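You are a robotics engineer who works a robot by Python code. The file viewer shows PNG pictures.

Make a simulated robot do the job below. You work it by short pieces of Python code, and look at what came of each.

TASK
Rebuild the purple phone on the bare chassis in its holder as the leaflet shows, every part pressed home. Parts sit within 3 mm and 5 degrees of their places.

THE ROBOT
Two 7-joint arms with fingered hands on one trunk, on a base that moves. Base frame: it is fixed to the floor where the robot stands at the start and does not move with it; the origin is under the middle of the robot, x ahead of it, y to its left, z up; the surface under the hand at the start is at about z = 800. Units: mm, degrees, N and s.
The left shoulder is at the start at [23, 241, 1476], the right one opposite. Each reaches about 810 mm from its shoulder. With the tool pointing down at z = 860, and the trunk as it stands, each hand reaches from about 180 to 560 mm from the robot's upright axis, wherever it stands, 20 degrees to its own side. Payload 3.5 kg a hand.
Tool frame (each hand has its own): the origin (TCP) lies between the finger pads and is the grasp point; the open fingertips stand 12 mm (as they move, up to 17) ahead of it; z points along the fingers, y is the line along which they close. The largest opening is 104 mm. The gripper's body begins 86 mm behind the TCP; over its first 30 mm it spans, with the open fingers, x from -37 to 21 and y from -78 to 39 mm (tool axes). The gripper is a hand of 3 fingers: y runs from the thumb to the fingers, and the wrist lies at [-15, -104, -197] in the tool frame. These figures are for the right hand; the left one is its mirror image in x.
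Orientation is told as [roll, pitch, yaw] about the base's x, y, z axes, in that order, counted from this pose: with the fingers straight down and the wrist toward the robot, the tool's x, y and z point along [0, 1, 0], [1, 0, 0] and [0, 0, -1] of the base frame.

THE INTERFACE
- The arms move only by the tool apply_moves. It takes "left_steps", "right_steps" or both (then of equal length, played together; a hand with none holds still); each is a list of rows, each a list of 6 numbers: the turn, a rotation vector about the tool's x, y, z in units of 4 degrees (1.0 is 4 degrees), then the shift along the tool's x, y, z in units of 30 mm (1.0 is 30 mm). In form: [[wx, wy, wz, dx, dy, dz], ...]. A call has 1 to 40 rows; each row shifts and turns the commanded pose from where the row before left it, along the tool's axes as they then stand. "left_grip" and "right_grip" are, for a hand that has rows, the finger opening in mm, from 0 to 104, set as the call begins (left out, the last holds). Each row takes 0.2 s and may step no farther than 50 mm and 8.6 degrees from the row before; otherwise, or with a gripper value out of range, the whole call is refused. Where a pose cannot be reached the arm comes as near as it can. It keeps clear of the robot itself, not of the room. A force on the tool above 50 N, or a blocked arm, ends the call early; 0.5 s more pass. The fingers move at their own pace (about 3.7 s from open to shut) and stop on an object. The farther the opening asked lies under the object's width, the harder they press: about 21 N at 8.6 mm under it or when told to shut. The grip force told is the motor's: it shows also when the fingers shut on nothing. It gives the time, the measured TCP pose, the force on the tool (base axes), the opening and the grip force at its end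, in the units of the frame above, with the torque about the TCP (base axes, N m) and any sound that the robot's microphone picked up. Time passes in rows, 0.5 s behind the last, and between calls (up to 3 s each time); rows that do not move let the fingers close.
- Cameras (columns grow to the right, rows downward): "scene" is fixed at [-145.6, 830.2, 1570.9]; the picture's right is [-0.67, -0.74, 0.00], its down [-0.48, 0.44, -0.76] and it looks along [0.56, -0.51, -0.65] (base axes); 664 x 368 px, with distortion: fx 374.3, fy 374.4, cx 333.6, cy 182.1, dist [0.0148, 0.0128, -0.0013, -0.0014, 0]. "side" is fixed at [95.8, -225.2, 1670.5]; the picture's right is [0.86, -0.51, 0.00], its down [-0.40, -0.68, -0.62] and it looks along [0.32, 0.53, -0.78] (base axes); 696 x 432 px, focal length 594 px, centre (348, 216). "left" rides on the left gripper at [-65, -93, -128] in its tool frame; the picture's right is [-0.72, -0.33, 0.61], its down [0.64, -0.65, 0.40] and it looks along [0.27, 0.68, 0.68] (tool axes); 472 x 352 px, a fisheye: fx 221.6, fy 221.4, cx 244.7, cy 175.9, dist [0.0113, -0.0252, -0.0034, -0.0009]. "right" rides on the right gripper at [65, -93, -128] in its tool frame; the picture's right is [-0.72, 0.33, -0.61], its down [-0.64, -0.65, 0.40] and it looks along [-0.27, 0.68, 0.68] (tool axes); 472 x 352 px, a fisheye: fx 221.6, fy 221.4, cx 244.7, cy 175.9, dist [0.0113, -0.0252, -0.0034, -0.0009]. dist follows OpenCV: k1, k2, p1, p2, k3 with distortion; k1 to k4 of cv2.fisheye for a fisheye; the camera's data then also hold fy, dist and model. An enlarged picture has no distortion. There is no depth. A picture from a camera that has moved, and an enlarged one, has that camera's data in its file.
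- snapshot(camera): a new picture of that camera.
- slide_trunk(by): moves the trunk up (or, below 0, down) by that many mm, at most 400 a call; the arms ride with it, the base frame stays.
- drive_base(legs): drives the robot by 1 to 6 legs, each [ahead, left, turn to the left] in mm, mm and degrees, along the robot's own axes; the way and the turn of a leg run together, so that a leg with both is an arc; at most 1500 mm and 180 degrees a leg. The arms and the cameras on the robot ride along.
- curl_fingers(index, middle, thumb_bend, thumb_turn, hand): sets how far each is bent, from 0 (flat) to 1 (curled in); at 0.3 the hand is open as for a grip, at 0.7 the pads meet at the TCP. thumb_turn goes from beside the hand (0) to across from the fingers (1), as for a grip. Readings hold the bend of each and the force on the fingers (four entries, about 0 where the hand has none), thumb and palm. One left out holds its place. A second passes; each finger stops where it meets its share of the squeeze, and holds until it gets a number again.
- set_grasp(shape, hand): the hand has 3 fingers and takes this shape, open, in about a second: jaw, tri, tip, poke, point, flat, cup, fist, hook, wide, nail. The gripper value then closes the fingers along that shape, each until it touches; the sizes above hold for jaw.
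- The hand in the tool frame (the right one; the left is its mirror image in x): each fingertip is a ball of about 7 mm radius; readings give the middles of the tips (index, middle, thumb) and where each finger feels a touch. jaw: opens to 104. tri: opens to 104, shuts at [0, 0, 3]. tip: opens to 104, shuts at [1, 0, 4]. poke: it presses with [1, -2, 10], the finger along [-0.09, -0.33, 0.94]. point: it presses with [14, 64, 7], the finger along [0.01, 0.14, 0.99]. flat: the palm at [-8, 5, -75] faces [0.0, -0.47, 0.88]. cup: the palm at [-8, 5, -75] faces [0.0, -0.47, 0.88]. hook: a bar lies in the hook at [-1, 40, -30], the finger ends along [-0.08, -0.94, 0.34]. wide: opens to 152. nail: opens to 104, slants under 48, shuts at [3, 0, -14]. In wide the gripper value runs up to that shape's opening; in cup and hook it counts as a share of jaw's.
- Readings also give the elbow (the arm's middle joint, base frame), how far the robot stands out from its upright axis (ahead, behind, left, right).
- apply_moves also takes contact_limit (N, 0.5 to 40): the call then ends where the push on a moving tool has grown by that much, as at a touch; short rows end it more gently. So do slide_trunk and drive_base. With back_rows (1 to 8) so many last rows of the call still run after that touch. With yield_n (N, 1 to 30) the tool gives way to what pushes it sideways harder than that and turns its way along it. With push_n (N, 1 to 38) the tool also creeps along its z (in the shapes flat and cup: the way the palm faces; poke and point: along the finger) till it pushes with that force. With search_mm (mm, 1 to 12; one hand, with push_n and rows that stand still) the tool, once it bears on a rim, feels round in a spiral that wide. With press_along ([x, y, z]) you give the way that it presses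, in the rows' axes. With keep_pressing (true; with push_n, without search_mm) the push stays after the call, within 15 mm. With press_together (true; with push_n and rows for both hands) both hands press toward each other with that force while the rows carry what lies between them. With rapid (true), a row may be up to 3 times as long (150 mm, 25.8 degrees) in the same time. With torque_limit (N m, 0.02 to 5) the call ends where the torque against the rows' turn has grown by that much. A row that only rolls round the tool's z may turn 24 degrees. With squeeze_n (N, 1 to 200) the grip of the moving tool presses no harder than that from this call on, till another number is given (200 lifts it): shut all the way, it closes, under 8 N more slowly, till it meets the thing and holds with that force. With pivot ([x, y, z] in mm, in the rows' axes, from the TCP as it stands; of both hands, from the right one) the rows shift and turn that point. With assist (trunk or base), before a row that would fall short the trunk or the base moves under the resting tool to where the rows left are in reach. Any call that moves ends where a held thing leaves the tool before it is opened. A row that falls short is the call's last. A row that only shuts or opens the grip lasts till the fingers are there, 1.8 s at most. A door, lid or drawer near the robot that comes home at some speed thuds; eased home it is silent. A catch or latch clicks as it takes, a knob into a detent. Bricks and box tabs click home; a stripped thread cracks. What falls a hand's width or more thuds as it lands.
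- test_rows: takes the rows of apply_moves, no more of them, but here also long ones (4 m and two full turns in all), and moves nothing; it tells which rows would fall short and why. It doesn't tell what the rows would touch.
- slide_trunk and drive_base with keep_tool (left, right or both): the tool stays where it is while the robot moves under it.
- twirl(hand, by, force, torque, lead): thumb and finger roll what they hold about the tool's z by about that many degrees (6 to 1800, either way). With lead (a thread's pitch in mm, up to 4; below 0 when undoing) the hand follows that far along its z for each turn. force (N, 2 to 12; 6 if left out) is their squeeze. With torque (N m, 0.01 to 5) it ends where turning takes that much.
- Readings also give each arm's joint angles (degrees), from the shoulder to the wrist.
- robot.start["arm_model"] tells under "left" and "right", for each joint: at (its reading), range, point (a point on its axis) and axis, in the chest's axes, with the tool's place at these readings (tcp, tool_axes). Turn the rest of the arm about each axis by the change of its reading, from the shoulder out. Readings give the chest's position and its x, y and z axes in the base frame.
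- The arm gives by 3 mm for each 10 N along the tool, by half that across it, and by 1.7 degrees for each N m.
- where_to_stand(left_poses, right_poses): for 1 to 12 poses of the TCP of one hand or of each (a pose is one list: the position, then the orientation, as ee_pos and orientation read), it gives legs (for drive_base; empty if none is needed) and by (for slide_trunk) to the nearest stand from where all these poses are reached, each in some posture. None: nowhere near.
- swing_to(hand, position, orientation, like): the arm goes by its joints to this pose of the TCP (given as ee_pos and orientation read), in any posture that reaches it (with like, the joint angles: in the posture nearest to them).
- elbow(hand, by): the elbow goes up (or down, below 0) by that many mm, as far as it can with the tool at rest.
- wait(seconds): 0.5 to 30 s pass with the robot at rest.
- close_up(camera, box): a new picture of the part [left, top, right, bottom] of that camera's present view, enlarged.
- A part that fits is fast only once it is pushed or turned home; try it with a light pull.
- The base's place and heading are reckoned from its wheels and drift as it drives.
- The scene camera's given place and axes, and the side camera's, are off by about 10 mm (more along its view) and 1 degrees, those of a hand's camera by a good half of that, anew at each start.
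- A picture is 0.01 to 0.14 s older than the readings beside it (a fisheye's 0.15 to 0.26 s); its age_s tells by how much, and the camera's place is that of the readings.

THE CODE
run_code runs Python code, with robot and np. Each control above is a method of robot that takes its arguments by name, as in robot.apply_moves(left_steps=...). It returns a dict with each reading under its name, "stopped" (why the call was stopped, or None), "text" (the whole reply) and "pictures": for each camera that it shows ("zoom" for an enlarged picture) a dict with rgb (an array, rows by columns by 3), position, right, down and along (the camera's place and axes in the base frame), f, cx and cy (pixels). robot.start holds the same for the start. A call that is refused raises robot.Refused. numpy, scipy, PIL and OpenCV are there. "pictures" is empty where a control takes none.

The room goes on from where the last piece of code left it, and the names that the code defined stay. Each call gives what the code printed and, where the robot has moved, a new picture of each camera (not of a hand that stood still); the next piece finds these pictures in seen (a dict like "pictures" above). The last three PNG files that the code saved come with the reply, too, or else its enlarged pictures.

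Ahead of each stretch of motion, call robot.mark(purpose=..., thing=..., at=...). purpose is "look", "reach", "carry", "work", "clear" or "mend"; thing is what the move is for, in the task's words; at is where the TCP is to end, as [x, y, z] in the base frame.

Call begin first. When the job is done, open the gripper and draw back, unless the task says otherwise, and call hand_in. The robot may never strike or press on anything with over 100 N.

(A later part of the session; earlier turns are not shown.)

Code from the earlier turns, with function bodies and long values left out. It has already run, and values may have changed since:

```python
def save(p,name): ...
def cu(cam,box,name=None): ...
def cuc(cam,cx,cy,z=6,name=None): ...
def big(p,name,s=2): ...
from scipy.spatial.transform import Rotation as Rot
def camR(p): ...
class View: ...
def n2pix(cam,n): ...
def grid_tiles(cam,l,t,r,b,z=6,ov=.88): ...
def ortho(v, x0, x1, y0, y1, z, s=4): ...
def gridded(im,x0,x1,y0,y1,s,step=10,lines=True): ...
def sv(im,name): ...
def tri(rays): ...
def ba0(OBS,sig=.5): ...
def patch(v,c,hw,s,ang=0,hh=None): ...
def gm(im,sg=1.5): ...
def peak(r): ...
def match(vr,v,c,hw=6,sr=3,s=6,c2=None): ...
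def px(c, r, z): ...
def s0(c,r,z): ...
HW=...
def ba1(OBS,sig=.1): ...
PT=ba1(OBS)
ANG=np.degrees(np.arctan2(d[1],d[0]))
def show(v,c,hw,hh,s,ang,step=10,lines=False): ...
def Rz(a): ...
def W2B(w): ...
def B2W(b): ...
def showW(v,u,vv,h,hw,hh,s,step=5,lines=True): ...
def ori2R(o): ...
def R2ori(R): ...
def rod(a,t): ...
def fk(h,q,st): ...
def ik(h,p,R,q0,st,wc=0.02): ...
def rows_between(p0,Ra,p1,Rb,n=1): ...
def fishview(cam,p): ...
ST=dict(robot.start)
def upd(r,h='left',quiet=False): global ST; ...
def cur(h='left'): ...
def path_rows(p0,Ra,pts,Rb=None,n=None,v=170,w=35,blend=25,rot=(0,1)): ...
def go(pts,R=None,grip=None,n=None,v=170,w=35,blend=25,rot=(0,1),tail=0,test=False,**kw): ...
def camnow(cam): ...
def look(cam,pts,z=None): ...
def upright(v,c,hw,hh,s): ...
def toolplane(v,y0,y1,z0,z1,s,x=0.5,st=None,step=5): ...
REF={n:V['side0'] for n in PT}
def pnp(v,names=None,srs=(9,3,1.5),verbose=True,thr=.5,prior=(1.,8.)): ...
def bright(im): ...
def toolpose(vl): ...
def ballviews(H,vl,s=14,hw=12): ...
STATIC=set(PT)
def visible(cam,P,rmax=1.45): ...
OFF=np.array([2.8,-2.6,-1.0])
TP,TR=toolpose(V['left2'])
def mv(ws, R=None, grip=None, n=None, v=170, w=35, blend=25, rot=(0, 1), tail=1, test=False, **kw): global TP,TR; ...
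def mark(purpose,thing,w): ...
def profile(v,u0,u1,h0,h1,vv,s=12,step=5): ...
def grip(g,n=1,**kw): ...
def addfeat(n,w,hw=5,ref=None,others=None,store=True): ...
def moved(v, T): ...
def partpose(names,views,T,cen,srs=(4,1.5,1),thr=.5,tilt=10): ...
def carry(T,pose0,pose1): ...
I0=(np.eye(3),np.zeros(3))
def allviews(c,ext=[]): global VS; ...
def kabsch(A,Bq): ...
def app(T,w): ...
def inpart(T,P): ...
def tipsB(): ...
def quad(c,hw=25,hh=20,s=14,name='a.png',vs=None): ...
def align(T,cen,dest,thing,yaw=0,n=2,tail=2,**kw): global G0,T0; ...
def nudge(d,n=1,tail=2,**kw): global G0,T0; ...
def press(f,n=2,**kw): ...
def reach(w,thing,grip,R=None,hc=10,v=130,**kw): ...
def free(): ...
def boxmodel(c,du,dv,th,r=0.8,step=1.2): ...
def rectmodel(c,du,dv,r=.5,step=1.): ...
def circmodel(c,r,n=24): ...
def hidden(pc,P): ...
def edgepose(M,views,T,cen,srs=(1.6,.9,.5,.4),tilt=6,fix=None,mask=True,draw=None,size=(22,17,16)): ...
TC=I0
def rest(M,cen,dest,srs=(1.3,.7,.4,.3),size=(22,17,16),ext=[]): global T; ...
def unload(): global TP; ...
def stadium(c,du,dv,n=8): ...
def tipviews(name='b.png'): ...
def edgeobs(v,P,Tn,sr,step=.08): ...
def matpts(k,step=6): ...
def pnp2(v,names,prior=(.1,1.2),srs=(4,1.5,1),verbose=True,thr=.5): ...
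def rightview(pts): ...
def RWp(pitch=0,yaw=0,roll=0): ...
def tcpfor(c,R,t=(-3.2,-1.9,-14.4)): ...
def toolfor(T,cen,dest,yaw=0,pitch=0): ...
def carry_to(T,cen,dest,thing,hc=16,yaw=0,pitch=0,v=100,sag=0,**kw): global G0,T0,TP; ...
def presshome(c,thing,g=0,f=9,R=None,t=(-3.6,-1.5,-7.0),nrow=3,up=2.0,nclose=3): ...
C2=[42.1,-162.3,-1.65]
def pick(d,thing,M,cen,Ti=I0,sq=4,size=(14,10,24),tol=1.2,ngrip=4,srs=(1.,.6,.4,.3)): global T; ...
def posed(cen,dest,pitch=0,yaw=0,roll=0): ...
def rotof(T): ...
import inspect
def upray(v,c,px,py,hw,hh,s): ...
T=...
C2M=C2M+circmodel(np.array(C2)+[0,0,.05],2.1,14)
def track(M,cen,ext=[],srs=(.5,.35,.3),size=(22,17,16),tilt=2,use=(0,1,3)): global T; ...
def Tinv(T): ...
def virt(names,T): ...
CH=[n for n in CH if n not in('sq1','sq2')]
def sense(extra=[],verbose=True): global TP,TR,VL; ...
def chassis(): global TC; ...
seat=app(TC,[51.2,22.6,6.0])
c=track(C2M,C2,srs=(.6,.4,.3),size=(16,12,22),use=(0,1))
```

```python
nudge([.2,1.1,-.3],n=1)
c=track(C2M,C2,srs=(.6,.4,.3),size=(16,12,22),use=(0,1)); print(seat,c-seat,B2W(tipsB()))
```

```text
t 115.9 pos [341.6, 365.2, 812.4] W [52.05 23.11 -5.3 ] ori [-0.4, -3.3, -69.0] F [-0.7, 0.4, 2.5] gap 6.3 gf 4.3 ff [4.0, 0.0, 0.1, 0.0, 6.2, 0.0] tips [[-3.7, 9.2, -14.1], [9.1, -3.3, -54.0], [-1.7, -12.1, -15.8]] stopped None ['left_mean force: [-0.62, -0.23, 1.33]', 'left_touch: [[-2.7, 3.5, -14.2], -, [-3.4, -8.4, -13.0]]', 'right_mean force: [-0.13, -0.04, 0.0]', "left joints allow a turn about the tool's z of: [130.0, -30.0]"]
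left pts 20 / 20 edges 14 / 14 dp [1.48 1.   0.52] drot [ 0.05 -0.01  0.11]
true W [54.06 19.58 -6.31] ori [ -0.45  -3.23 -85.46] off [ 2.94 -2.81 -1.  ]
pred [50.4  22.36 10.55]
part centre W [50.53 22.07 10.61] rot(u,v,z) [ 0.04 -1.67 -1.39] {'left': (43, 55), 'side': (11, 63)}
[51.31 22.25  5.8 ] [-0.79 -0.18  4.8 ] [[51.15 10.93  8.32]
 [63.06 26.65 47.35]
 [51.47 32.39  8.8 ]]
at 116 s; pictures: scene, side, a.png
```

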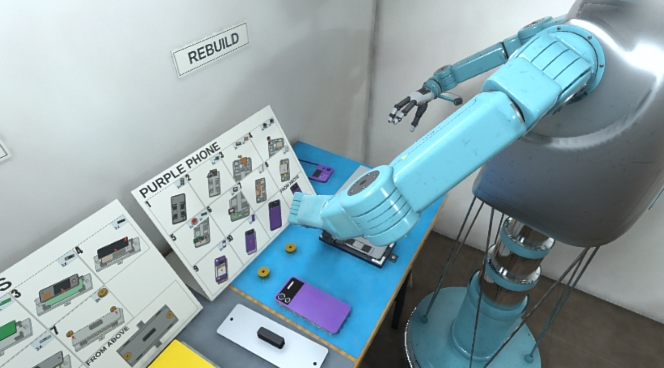

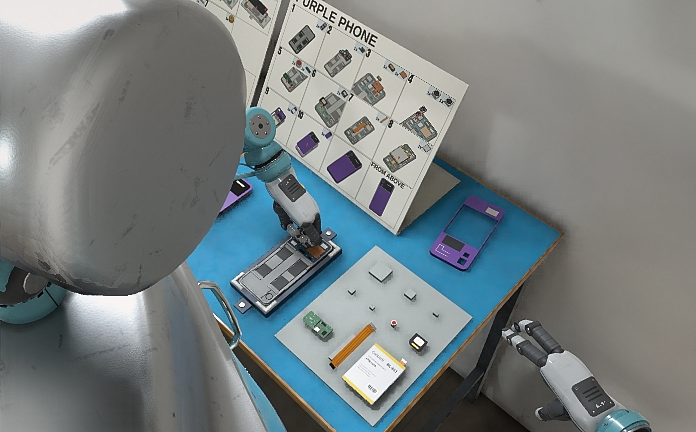

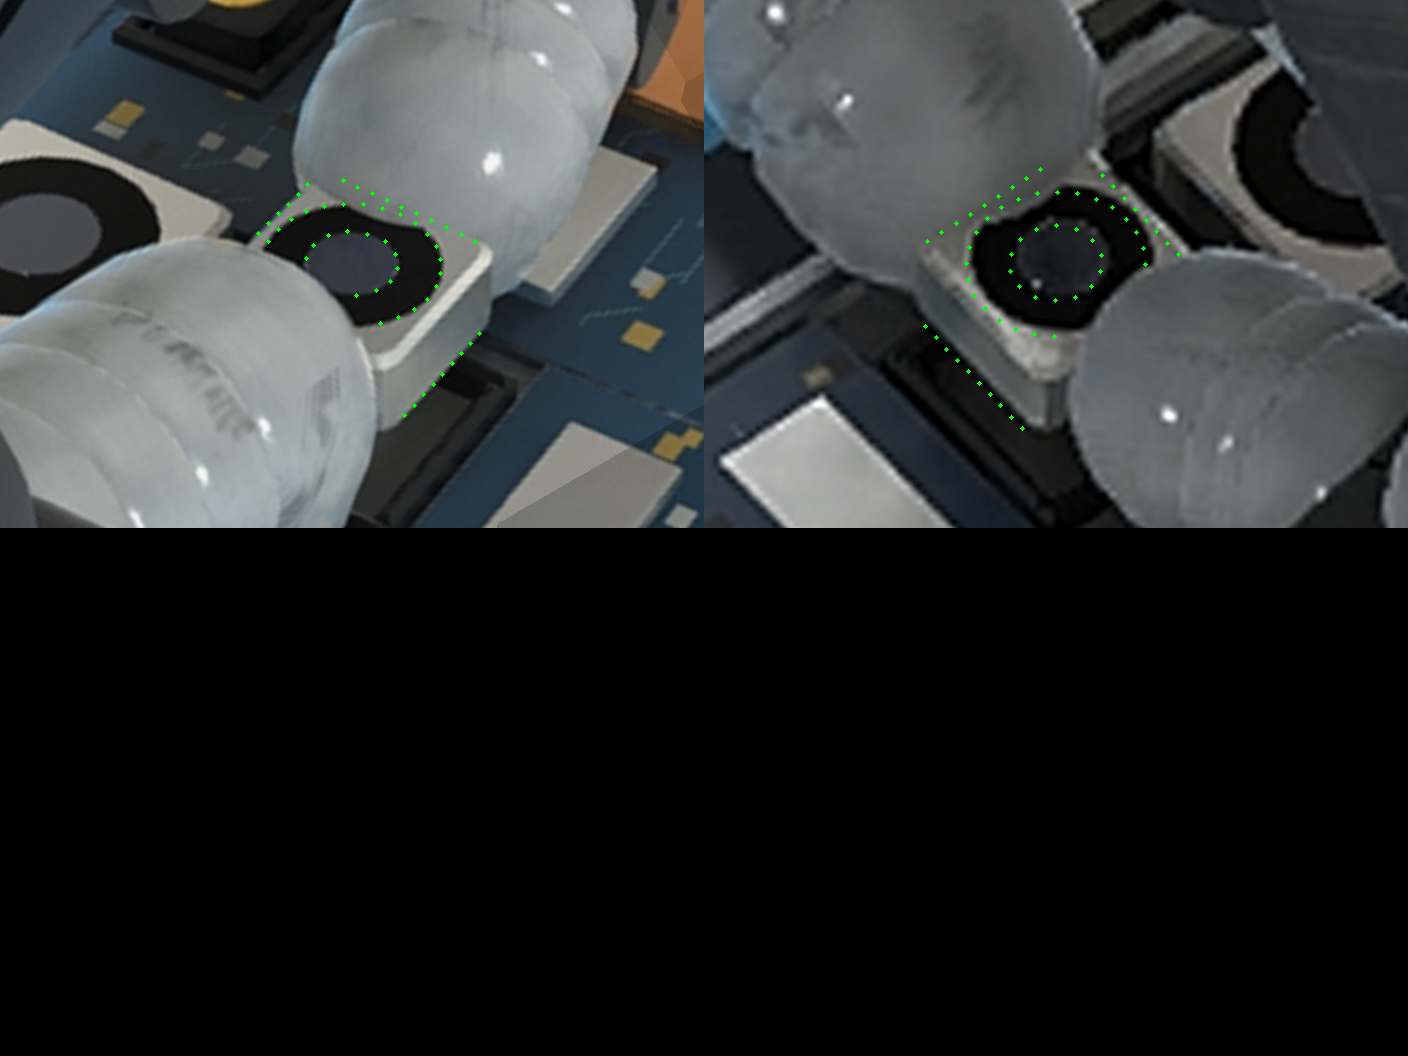

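```python
chassis(); seat=app(TC,[51.2,22.6,6.0])
G0=(TP.copy(),TR.copy()); T0=T
c=track(C2M,C2,srs=(.6,.4,.3),size=(16,12,22),use=(0,1)); print(seat,c-seat,B2W(tipsB()))
```

```text
part centre W [ 0.45 -0.28 -0.21] rot(u,v,z) [ 0.    0.   -0.01] {'side': [17, 17], 'scene': [6, 6], 'left': [0, 0], 'right': [14, 14]}
left pts 20 / 20 edges 14 / 14 dp [2.12 1.28 0.62] drot [0.04 0.07 0.01]
true W [54.41 19.58 -6.32] ori [ -0.53  -3.21 -85.55] off [ 3.27 -2.71 -1.02]
pred [50.9  22.07 10.6 ]
part centre W [50.88 22.11 10.61] rot(u,v,z) [-0.42 -1.41 -1.51] {'left': (43, 53), 'side': (19, 63)}
[51.65 22.31  5.79] [-0.77 -0.2   4.82] [[51.51 10.93  8.3 ]
 [63.49 26.62 47.32]
 [51.86 32.39  8.79]]
at 116 s; pictures: a.png
```

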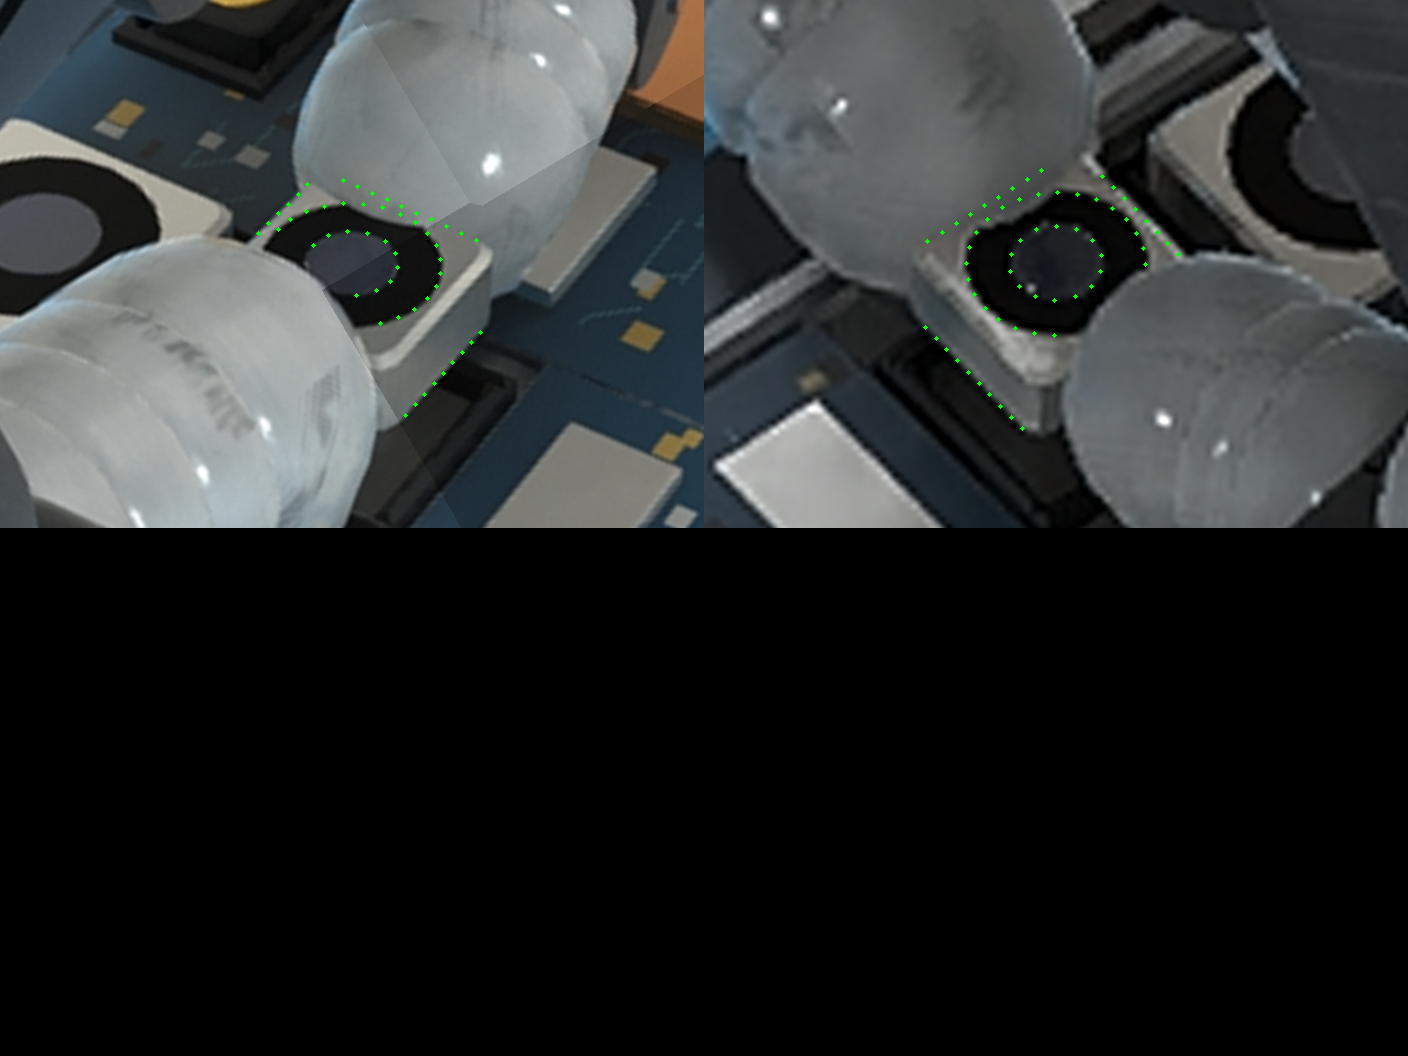

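```python
mark('carry','small camera',B2W(TP))
grip(15,2)
def rest(M,cen,dest,srs=(1.3,.7,.4,.3),size=(22,17,16),ext=[],use=(0,1,3)):
    global T
    allviews(dest,ext); T=edgepose(M,[VS[i] for i in use],(np.eye(3),W2B(dest)-W2B(cen)),cen,srs=srs,draw='a.png',size=size); print('from seat',app(T,cen)-dest)
chassis(); seat=app(TC,[51.2,22.6,6.0]); rest(C2M,C2,seat,use=(0,1),size=(16,12,22))
```

```text
t 117.4 pos [341.7, 365.2, 812.4] W [52.15 23.08 -5.3 ] ori [-0.4, -3.3, -69.0] F [-0.5, 0.5, -0.3] gap 17.3 gf 0.0 ff [0.1, 0.1, 0.0, 0.0, 0.4, 0.0] tips [[-2.9, 14.1, -13.2], [9.3, -3.2, -51.8], [-2.8, -16.4, -16.3]] stopped None ['left_mean force: [0.05, -0.21, 1.38]', 'left_touch: [-, -, [-2.7, -15.7, -7.7]]', 'right_mean force: [0.03, -0.1, 0.0]', "left joints allow a turn about the tool's z of: [130.0, -30.0]"]
part centre W [ 0.4   0.03 -0.24] rot(u,v,z) [ 0.    0.   -0.01] {'side': [17, 17], 'scene': [6, 6], 'left': [0, 0], 'right': [14, 14]}
left pts 20 / 20 edges 14 / 14 dp [2.14 1.08 0.52] drot [ 0.1  -0.01  0.02]
true W [54.69 19.42 -6.46] ori [ -0.43  -3.19 -85.55] off [ 3.48 -2.78 -1.16]
part centre W [51.7  22.97  5.42] rot(u,v,z) [ 0.4  -1.31  1.05] {'left': (49, 49), 'side': (34, 79)}
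from seat [ 0.09  0.34 -0.35]
at 117 s; pictures: scene, left, side, a.png
```

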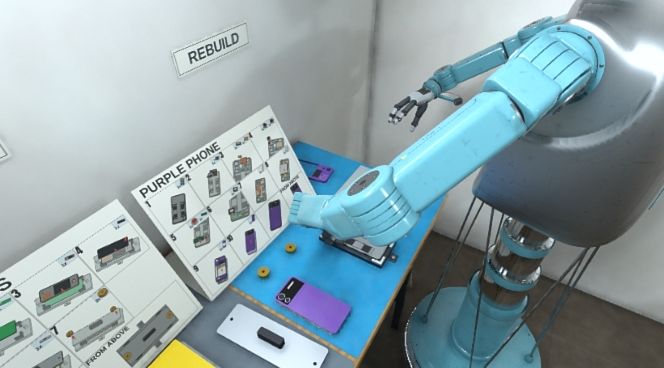

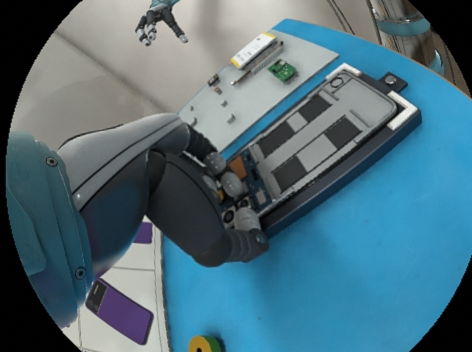

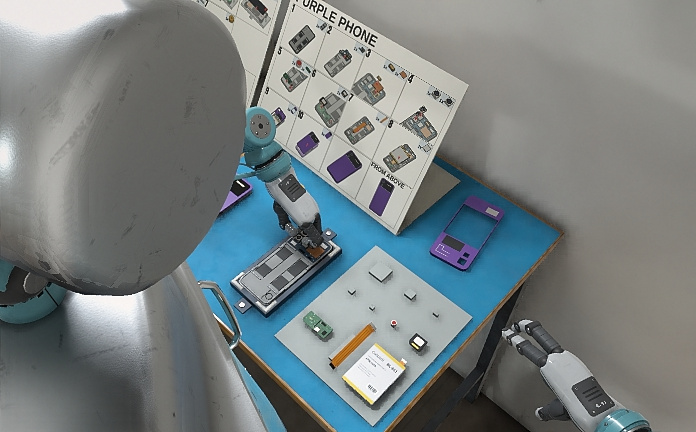

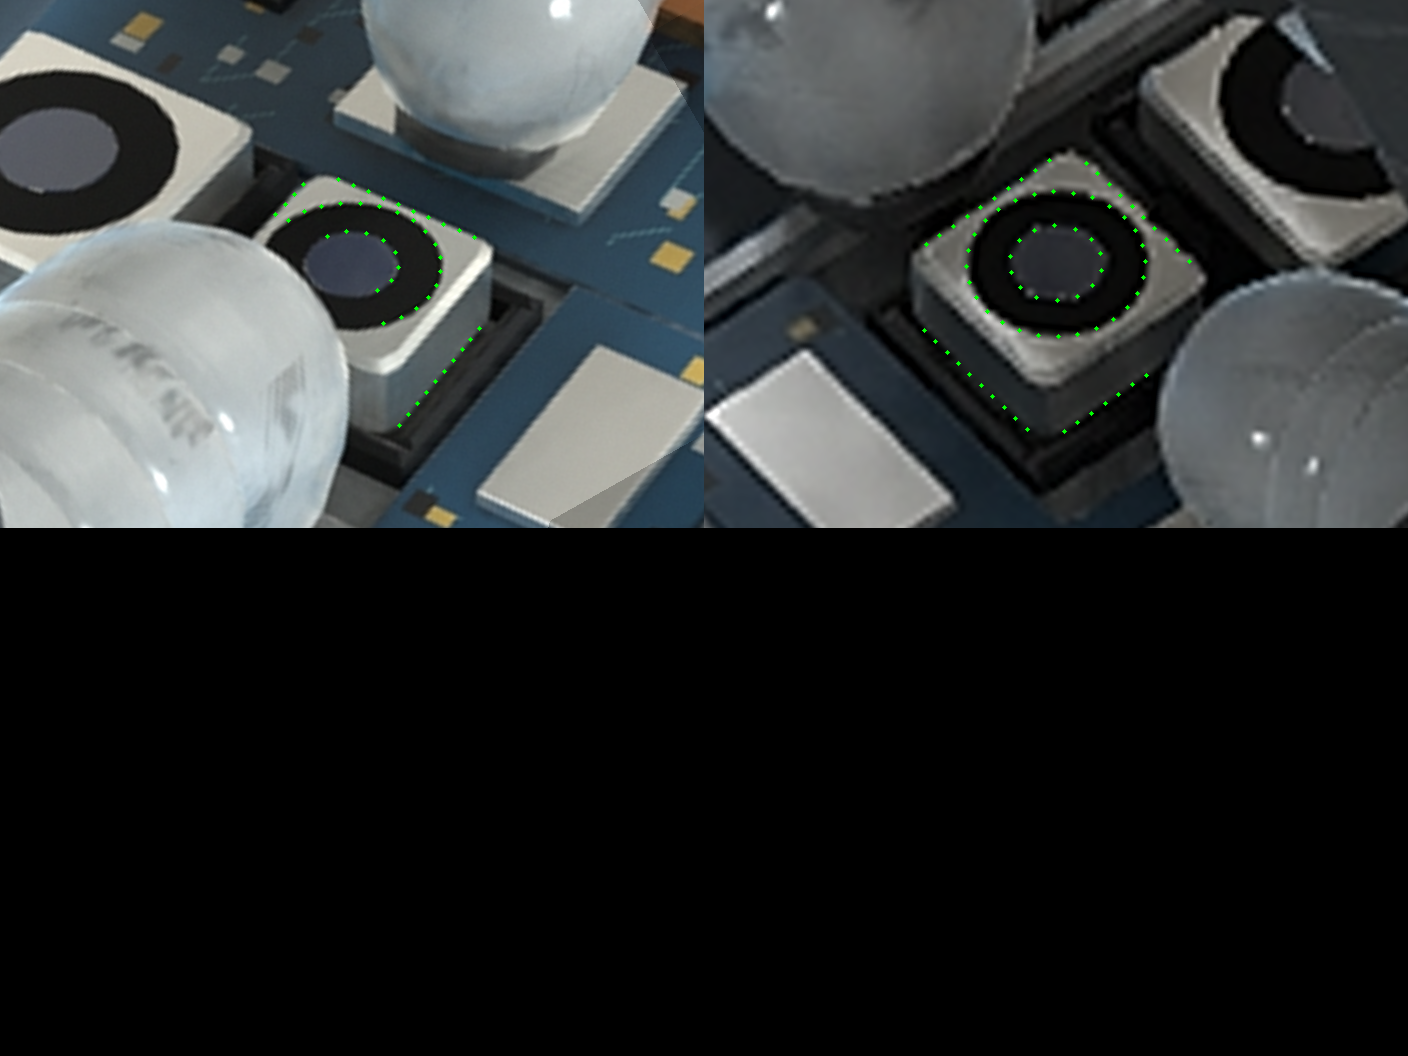

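```python
r=presshome(app(T,C2),'small camera',R=RWp(-1,-86),t=(-3.1,-1.5,-7.0))
```

```text
t 118.4 pos [342.5, 367.7, 819.8] W [53.63 25.25  2.1 ] ori [0.0, -1.1, -69.6] F [-0.2, 0.3, 0.1] gap 15.5 gf 0.1 ff [0.0, 0.1, 0.0, 0.0, 0.0, 0.0] tips [[-2.9, 14.1, -13.2], [9.2, -3.5, -48.6], [-3.5, -16.2, -14.8]] stopped None ["left joints allow a turn about the tool's z of: [140.0, -30.0]"]
t 119.7 pos [342.7, 367.6, 819.5] W [53.8  25.09  1.8 ] ori [0.0, -1.1, -69.6] F [0.8, 0.9, -0.4] gap 0.0 gf 3.1 ff [0.0, 0.0, 0.0, 0.0, 0.0, 0.1] tips [[-4.6, 5.4, -13.1], [8.0, -4.1, -48.3], [-2.0, -7.7, -15.0]] stopped None ['left_mean force: [0.0, 0.06, 0.08]', 'right_mean force: [-0.1, 0.16, 0.21]', "left joints allow a turn about the tool's z of: [140.0, -30.0]"]
t 120.5 pos [343.4, 368.1, 814.3] W [54.61 25.37 -3.4 ] ori [0.1, -1.2, -69.6] F [-1.7, 0.0, 8.6] gap 0.0 gf 2.6 ff [0.0, 0.0, 0.0, 0.0, 0.0, 0.1] tips [[-4.6, 3.5, -15.5], [7.6, -3.1, -53.5], [-2.4, -8.1, -15.5]] stopped None ['left_mean force: [-0.03, 0.13, 2.75]', 'right_mean force: [-0.16, 0.09, -0.09]', "left joints allow a turn about the tool's z of: [130.0, -30.0]", 'heard: snap']
at 121 s; pictures: scene, left, side
```

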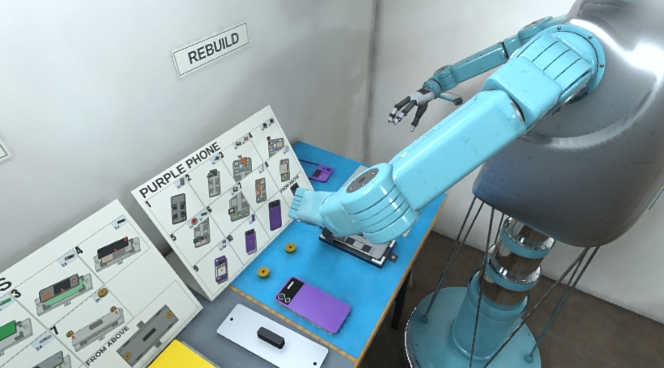

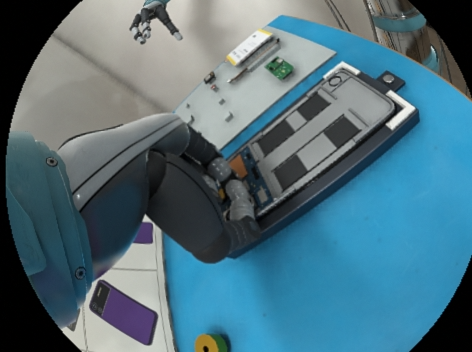

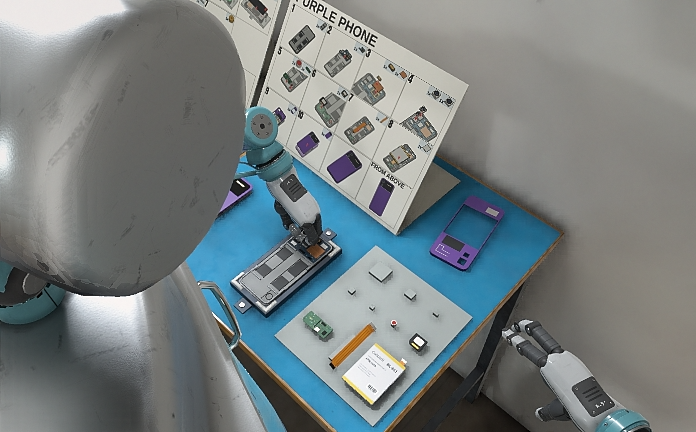

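```python
unload()
MO=[42.2,-209.1,-3.1]
MOM=circmodel(MO,3.5,20)+[(p,n,1) for p,n,k in circmodel(MO,4.65,24)]+[(p-[0,0,3.3],n,-1) for p,n,k in circmodel(MO,4.65,24)]
P=[W2B(MO)]; vs=[look('side',P),look('scene',P),rightview(P)]
T=edgepose(MOM,vs,I0,MO,srs=(.8,.4,.3),tilt=.01,mask=False,draw='a.png',size=(12,9,24))
P=[W2B([-65,v,0]) for v in(-26,0,26)]; vs=look('side',P)
sv(showW(vs,-65,0,1,45,22,14,5),'b.png')
RM=RWp(-3,-6); a=B2W(TP)
rows=path_rows(TP,TR,[W2B([a[0],a[1],12]),W2B([42,-206,12]),W2B([42,-206,-17])],RM,n=12)+path_rows(W2B([42,-206,-17]),RM,[W2B([42,-206,12]),W2B([-65,-23,12]),W2B([-65,-23,-6]),W2B([-44,-117,12]),W2B([-44,-117,-18]),W2B([-65,25,-6])],RM,n=20)
print(robot.test_rows(left_steps=rows)['text'])
```

```text
part centre W [  42.21 -209.1    -3.  ] rot(u,v,z) [-0.    0.   -8.18] {'side': (38, 44), 'scene': (4, 44), 'right': (41, 44)}
every row is in reach
left fingertips at the last pose, as now bent (base frame): [[228.0, 331.0, 826.0], [218.0, 342.0, 864.0], [217.0, 332.0, 826.0]]
at 121 s; pictures: scene, side, a.png, b.png
```

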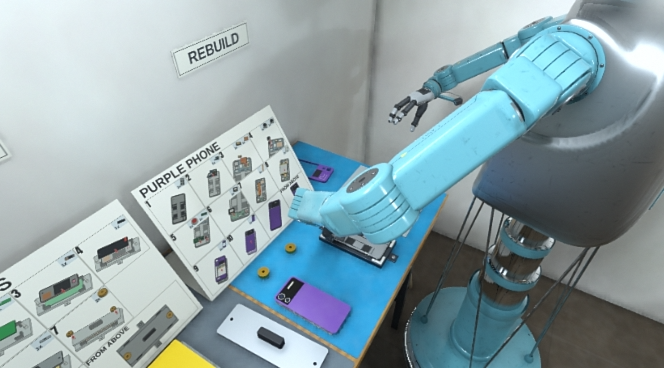

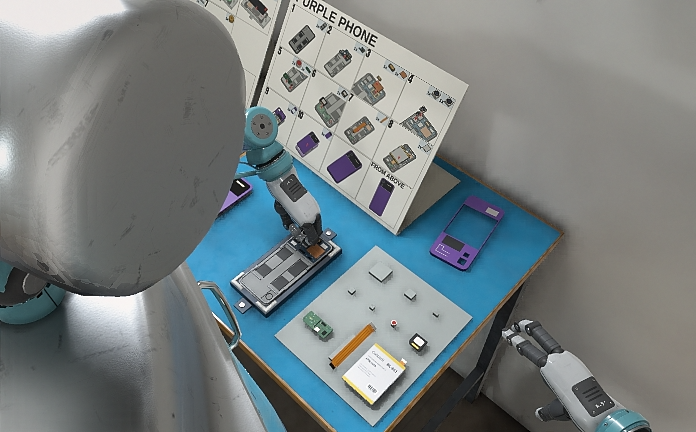

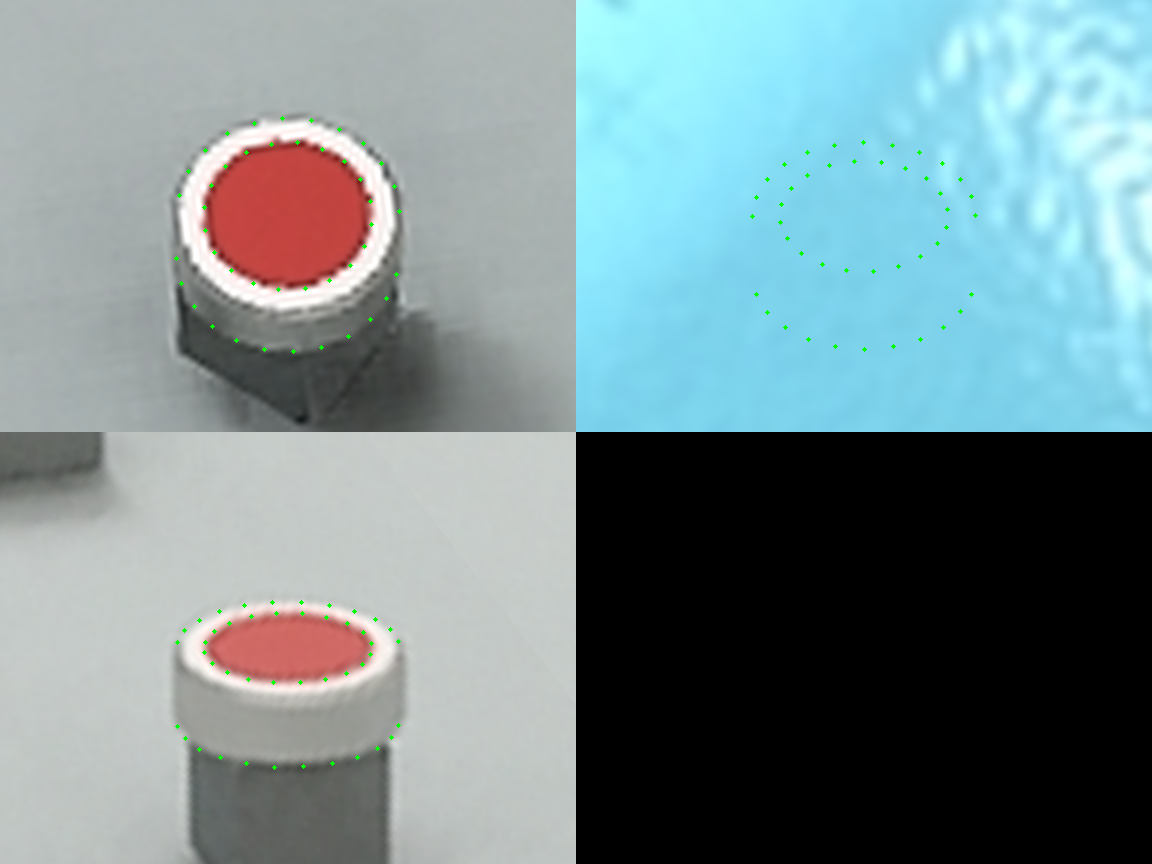

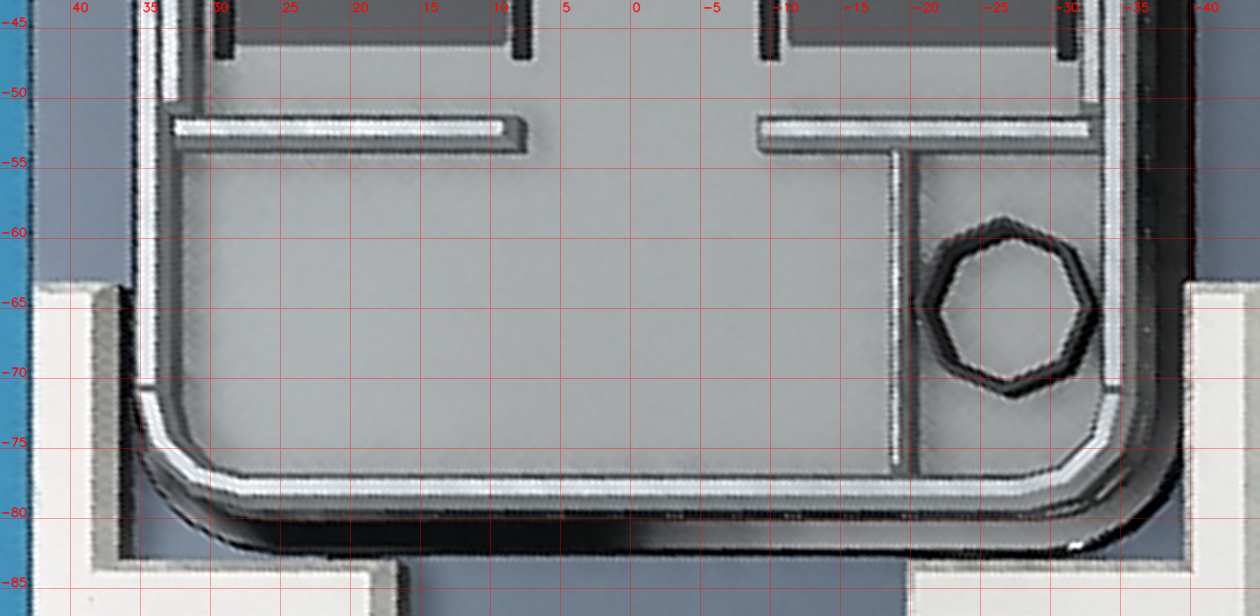

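```python
MO=[42.21,-209.1,-3.0]
MOM=circmodel(MO,3.5,20)+[(p,n,1) for p,n,k in circmodel(MO,4.65,24)]+[(p-[0,0,3.3],n,-1) for p,n,k in circmodel(MO,4.65,24)]
RM=RWp(-3,-2)
gM=tcpfor([MO[0],MO[1],MO[2]-.5],RM,(-2.8,-.9,-14.5)); print(gM)
reach(gM+[0,0,11],'vibration motor',15,RM,hc=10)
allviews(MO); print(B2W(tipsB())); print(gM-B2W(TP))
quad([25,-205,0],45,28,8)
```

```text
[  43.96 -206.36  -17.93]
t 125.0 pos [397.6, 144.3, 809.7] W [  42.52 -204.58   -8.  ] ori [-0.1, -3.0, 14.5] F [-0.8, 0.0, 0.4] gap 15.6 gf 0.0 ff [0.0, 0.1, 0.0, 0.0, 0.0, 0.0] tips [[-2.7, 15.7, -13.8], [8.7, -3.6, -46.4], [-1.5, -15.9, -15.5]] stopped None ['left_mean force: [0.4, 0.05, 0.39]', 'right_mean force: [-0.22, 0.07, 0.12]', "left joints allow a turn about the tool's z of: [240.0, -30.0]"]
left pts 10 / 11 edges 69 / 70 dp [-1.21 -1.46 -0.28] drot [ 0.04 -0.    0.04]
true W [  43.74 -206.07   -7.71] ori [-0.13 -2.92 -1.82] off [ 1.59 -1.08  0.29]
[[  58.62 -209.22    6.87]
 [  38.06 -197.08   38.42]
 [  27.03 -207.01    6.96]]
[  0.23  -0.29 -10.22]
at 125 s; pictures: scene, left, side, a.png
```

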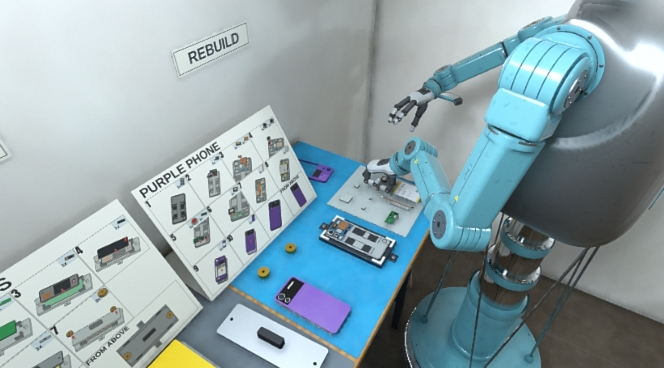

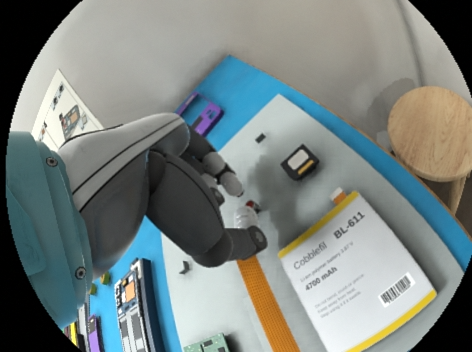

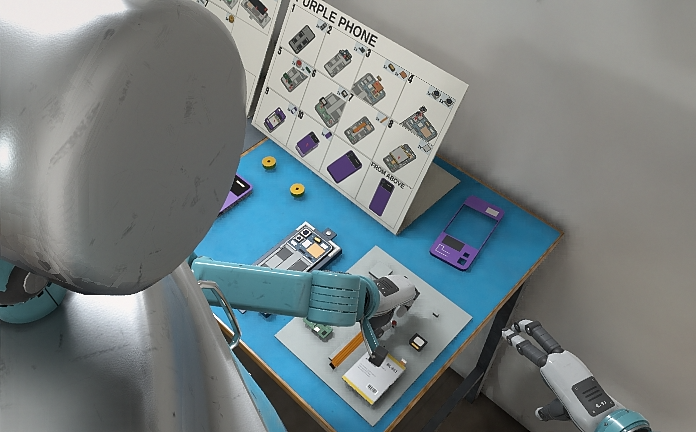

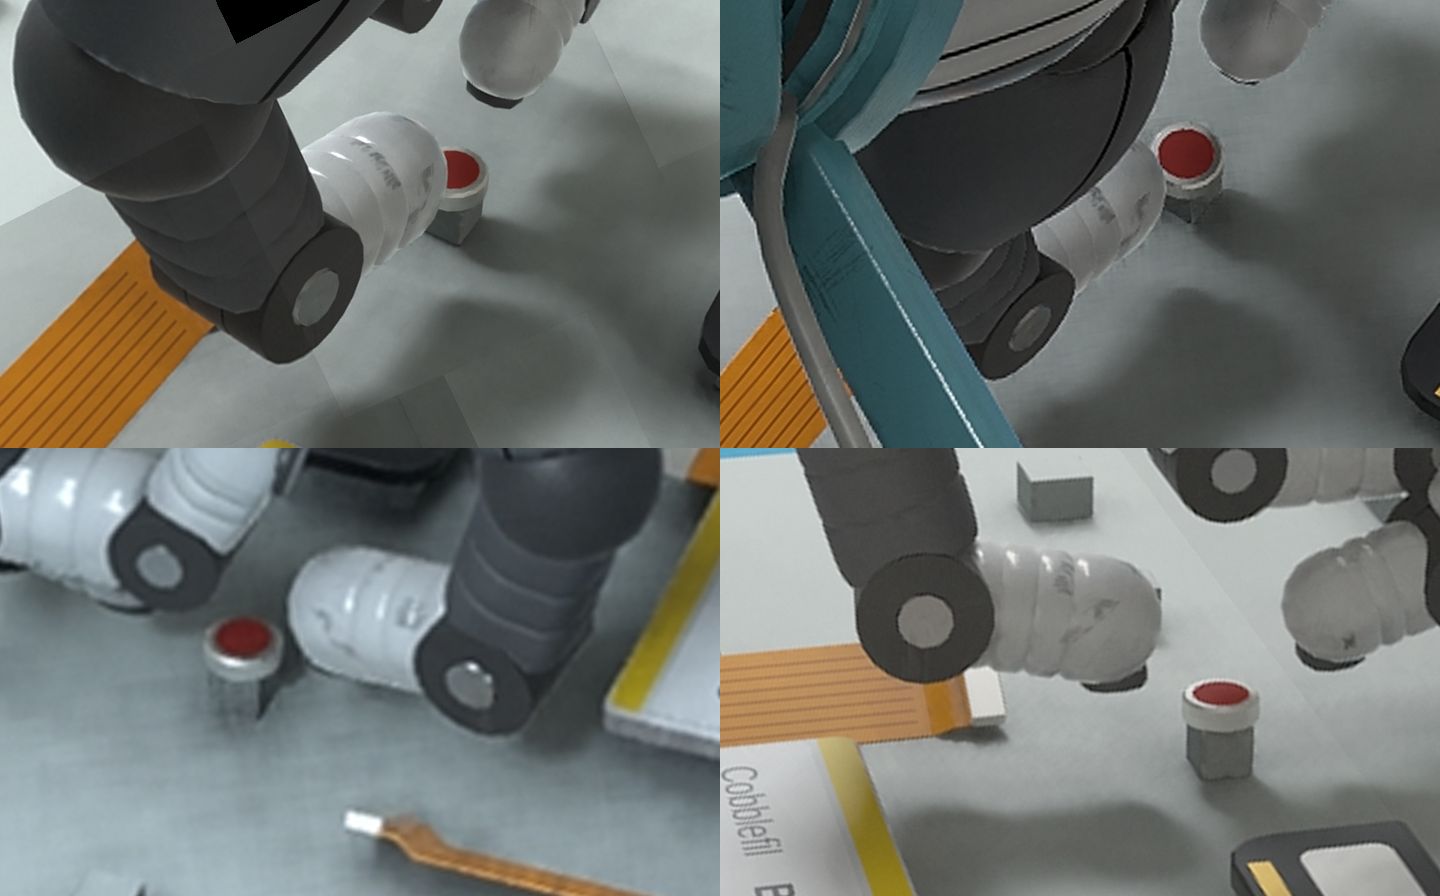

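```python
c=W2B([25,-205,0])
k=tri([upray(VS[0],c,315,296,45,28,8),upray(VS[3],c,923-720,622-448,45,28,8),upray(VS[1],c,1031-720,327,45,28,8)])
print(B2W(k), TR.T@(k-TP))
p,d=upray(VS[2],c,471,680-448,45,28,8); k2=p+d*(k[2]-p[2])/d[2]; print(B2W(k2),TR.T@(k2-TP))
```

```text
[   4.29 -212.25   12.07] [ -7.48 -38.17 -21.75]
[   6.89 -195.54   12.07] [  9.31 -36.11 -21.68]
at 125 s; pictures: none, as the robot has not moved
```

```python
STATIC.discard('red')
pick([.6,-.4,-10.1],'vibration motor',MOM,MO,sq=3.5,tol=1.0)
```

```text
t 126.1 pos [396.6, 145.9, 801.2] W [  42.02 -202.76  -16.5 ] ori [-0.1, -3.0, 14.5] F [0.3, -0.7, -0.9] gap 15.6 gf 0.1 ff [0.0, 0.1, 0.1, 0.0, 0.0, 0.0] tips [[-2.7, 15.7, -13.8], [8.7, -3.6, -46.4], [-1.5, -15.9, -15.5]] stopped None ['left_mean force: [0.43, 0.14, 0.07]', 'right_mean force: [0.08, -0.35, 0.21]', "left joints allow a turn about the tool's z of: [240.0, -30.0]"]
left pts 9 / 9 edges 65 / 66 dp [-1.74 -0.38 -0.39] drot [ 0.08 -0.07  0.  ]
true W [  43.44 -206.17  -17.34] ori [-0.12 -2.97 -1.88] off [ 2.34 -2.86 -0.83]
t 127.8 pos [396.8, 146.3, 801.4] W [  42.32 -202.43  -16.3 ] ori [-0.1, -3.0, 14.5] F [0.5, 0.0, 0.1] gap 5.7 gf 3.7 ff [3.5, 0.1, 0.0, 0.1, 2.1, 0.0] tips [[-4.2, 7.7, -14.0], [8.9, -3.2, -53.6], [-2.0, -11.7, -15.7]] stopped None ['left_mean force: [0.2, 0.09, 0.09]', 'left_touch: [[-3.3, 3.2, -12.2], -, [-3.5, -6.5, -13.4]]', 'right_mean force: [-0.09, 0.08, 0.04]', "left joints allow a turn about the tool's z of: [240.0, -30.0]"]
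left pts 8 / 8 edges 66 / 67 dp [-1.96 -0.54 -0.5 ] drot [ 0.06 -0.06 -0.  ]
true W [  43.47 -206.14  -17.2 ] ori [-0.14 -2.95 -1.86] off [ 2.16 -3.23 -0.9 ]
part centre W [  40.49 -209.14   -2.58] rot(u,v,z) [ -0.24   0.36 -16.21] {'left': (12, 17), 'side': (15, 18), 'scene': (12, 15), 'right': (13, 16)}
[[  52.02 -207.71   -3.16]
 [  35.99 -198.29   35.73]
 [  32.62 -210.4    -2.6 ]]
at 128 s; pictures: scene, left, side, a.png
```

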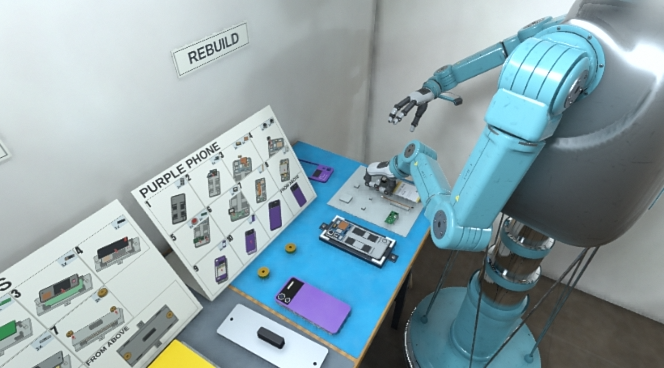

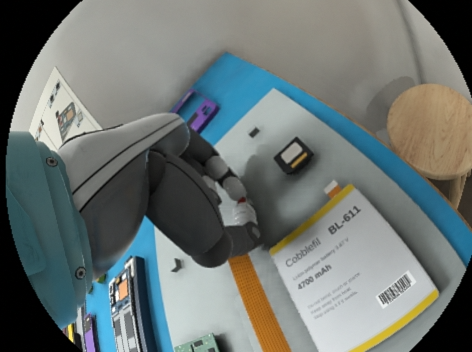

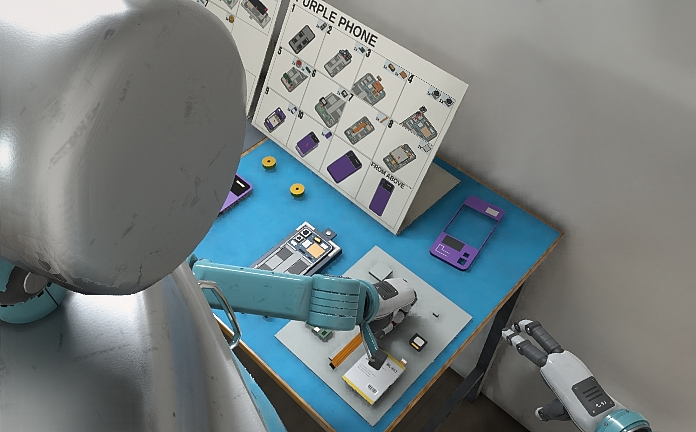

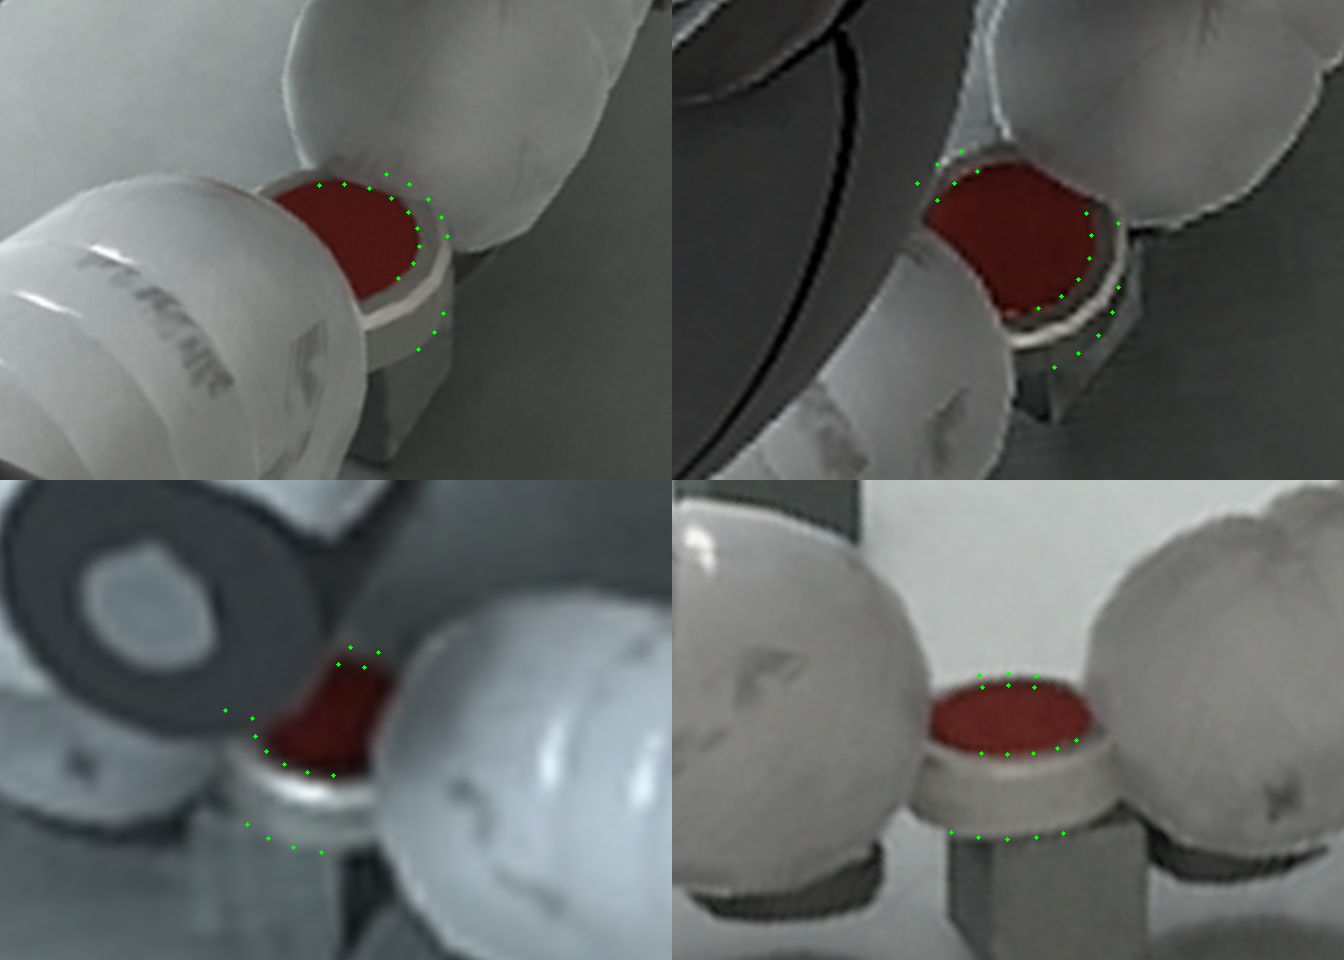

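```python
T=posed(MO,app(T,MO))
seat=app(TC,[-65.15,-26.5,4.3]); print(seat)
carry_to(T,MO,seat+[0,0,9],'vibration motor',hc=20)
CH=[n for n in CH if n!='oct']
chassis(); seat=app(TC,[-65.15,-26.5,4.3])
c=track(MOM,MO,srs=(1.,.6,.3),size=(22,16,16),use=(0,1,2,3),tilt=8); print(seat,c-seat,B2W(tipsB()))
```

```text
[-64.75 -26.46   4.07]
t 130.0 pos [314.6, 222.4, 822.6] W [ -14.67 -106.      4.9 ] ori [-0.2, -3.0, 14.5] F [0.2, 0.3, -0.5] gap 0.1 gf 0.1 ff [0.0, 0.0, 0.0, 0.1, 0.0, 0.0] tips [[-3.4, 4.9, -12.9], [9.7, -3.2, -50.3], [-3.3, -8.1, -15.2]] stopped stopped in row 10 (left hand): the held thing left the tool; the commanded pose is now the measured one ["left joints allow a turn about the tool's z of: [80.0, -60.0]", 'stopped in row 10 (left hand): the held thing left the tool; the commanded pose is now the measured one']
part centre W [ 0.53 -0.45 -0.12] rot(u,v,z) [ 0.    0.   -0.01] {'side': [4, 4], 'scene': [16, 16], 'left': [0, 0], 'right': [2, 2]}
left pts 2 / 3 edges 73 / 75 dp [ 3.75  2.19 -1.34] drot [ 0.29 -0.1   0.11]
true W [  -7.16 -108.06    3.62] ori [-0.12 -3.08 -1.76] off [ 7.78  0.17 -1.28]
pred [ -10.17 -111.06   18.23]
part centre W [  -9.31 -110.59   17.88] rot(u,v,z) [-0.23 -0.27  0.09] {'left': (1, 1), 'side': (0, 1), 'scene': (2, 6), 'right': (1, 2)}
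[-64.63 -26.94   4.18] [ 55.31 -83.66  13.7 ] [[  -3.07 -111.56   16.77]
 [ -12.75  -98.08   53.66]
 [ -16.16 -111.06   18.37]]
at 130 s; pictures: scene, left, side, a.png
```

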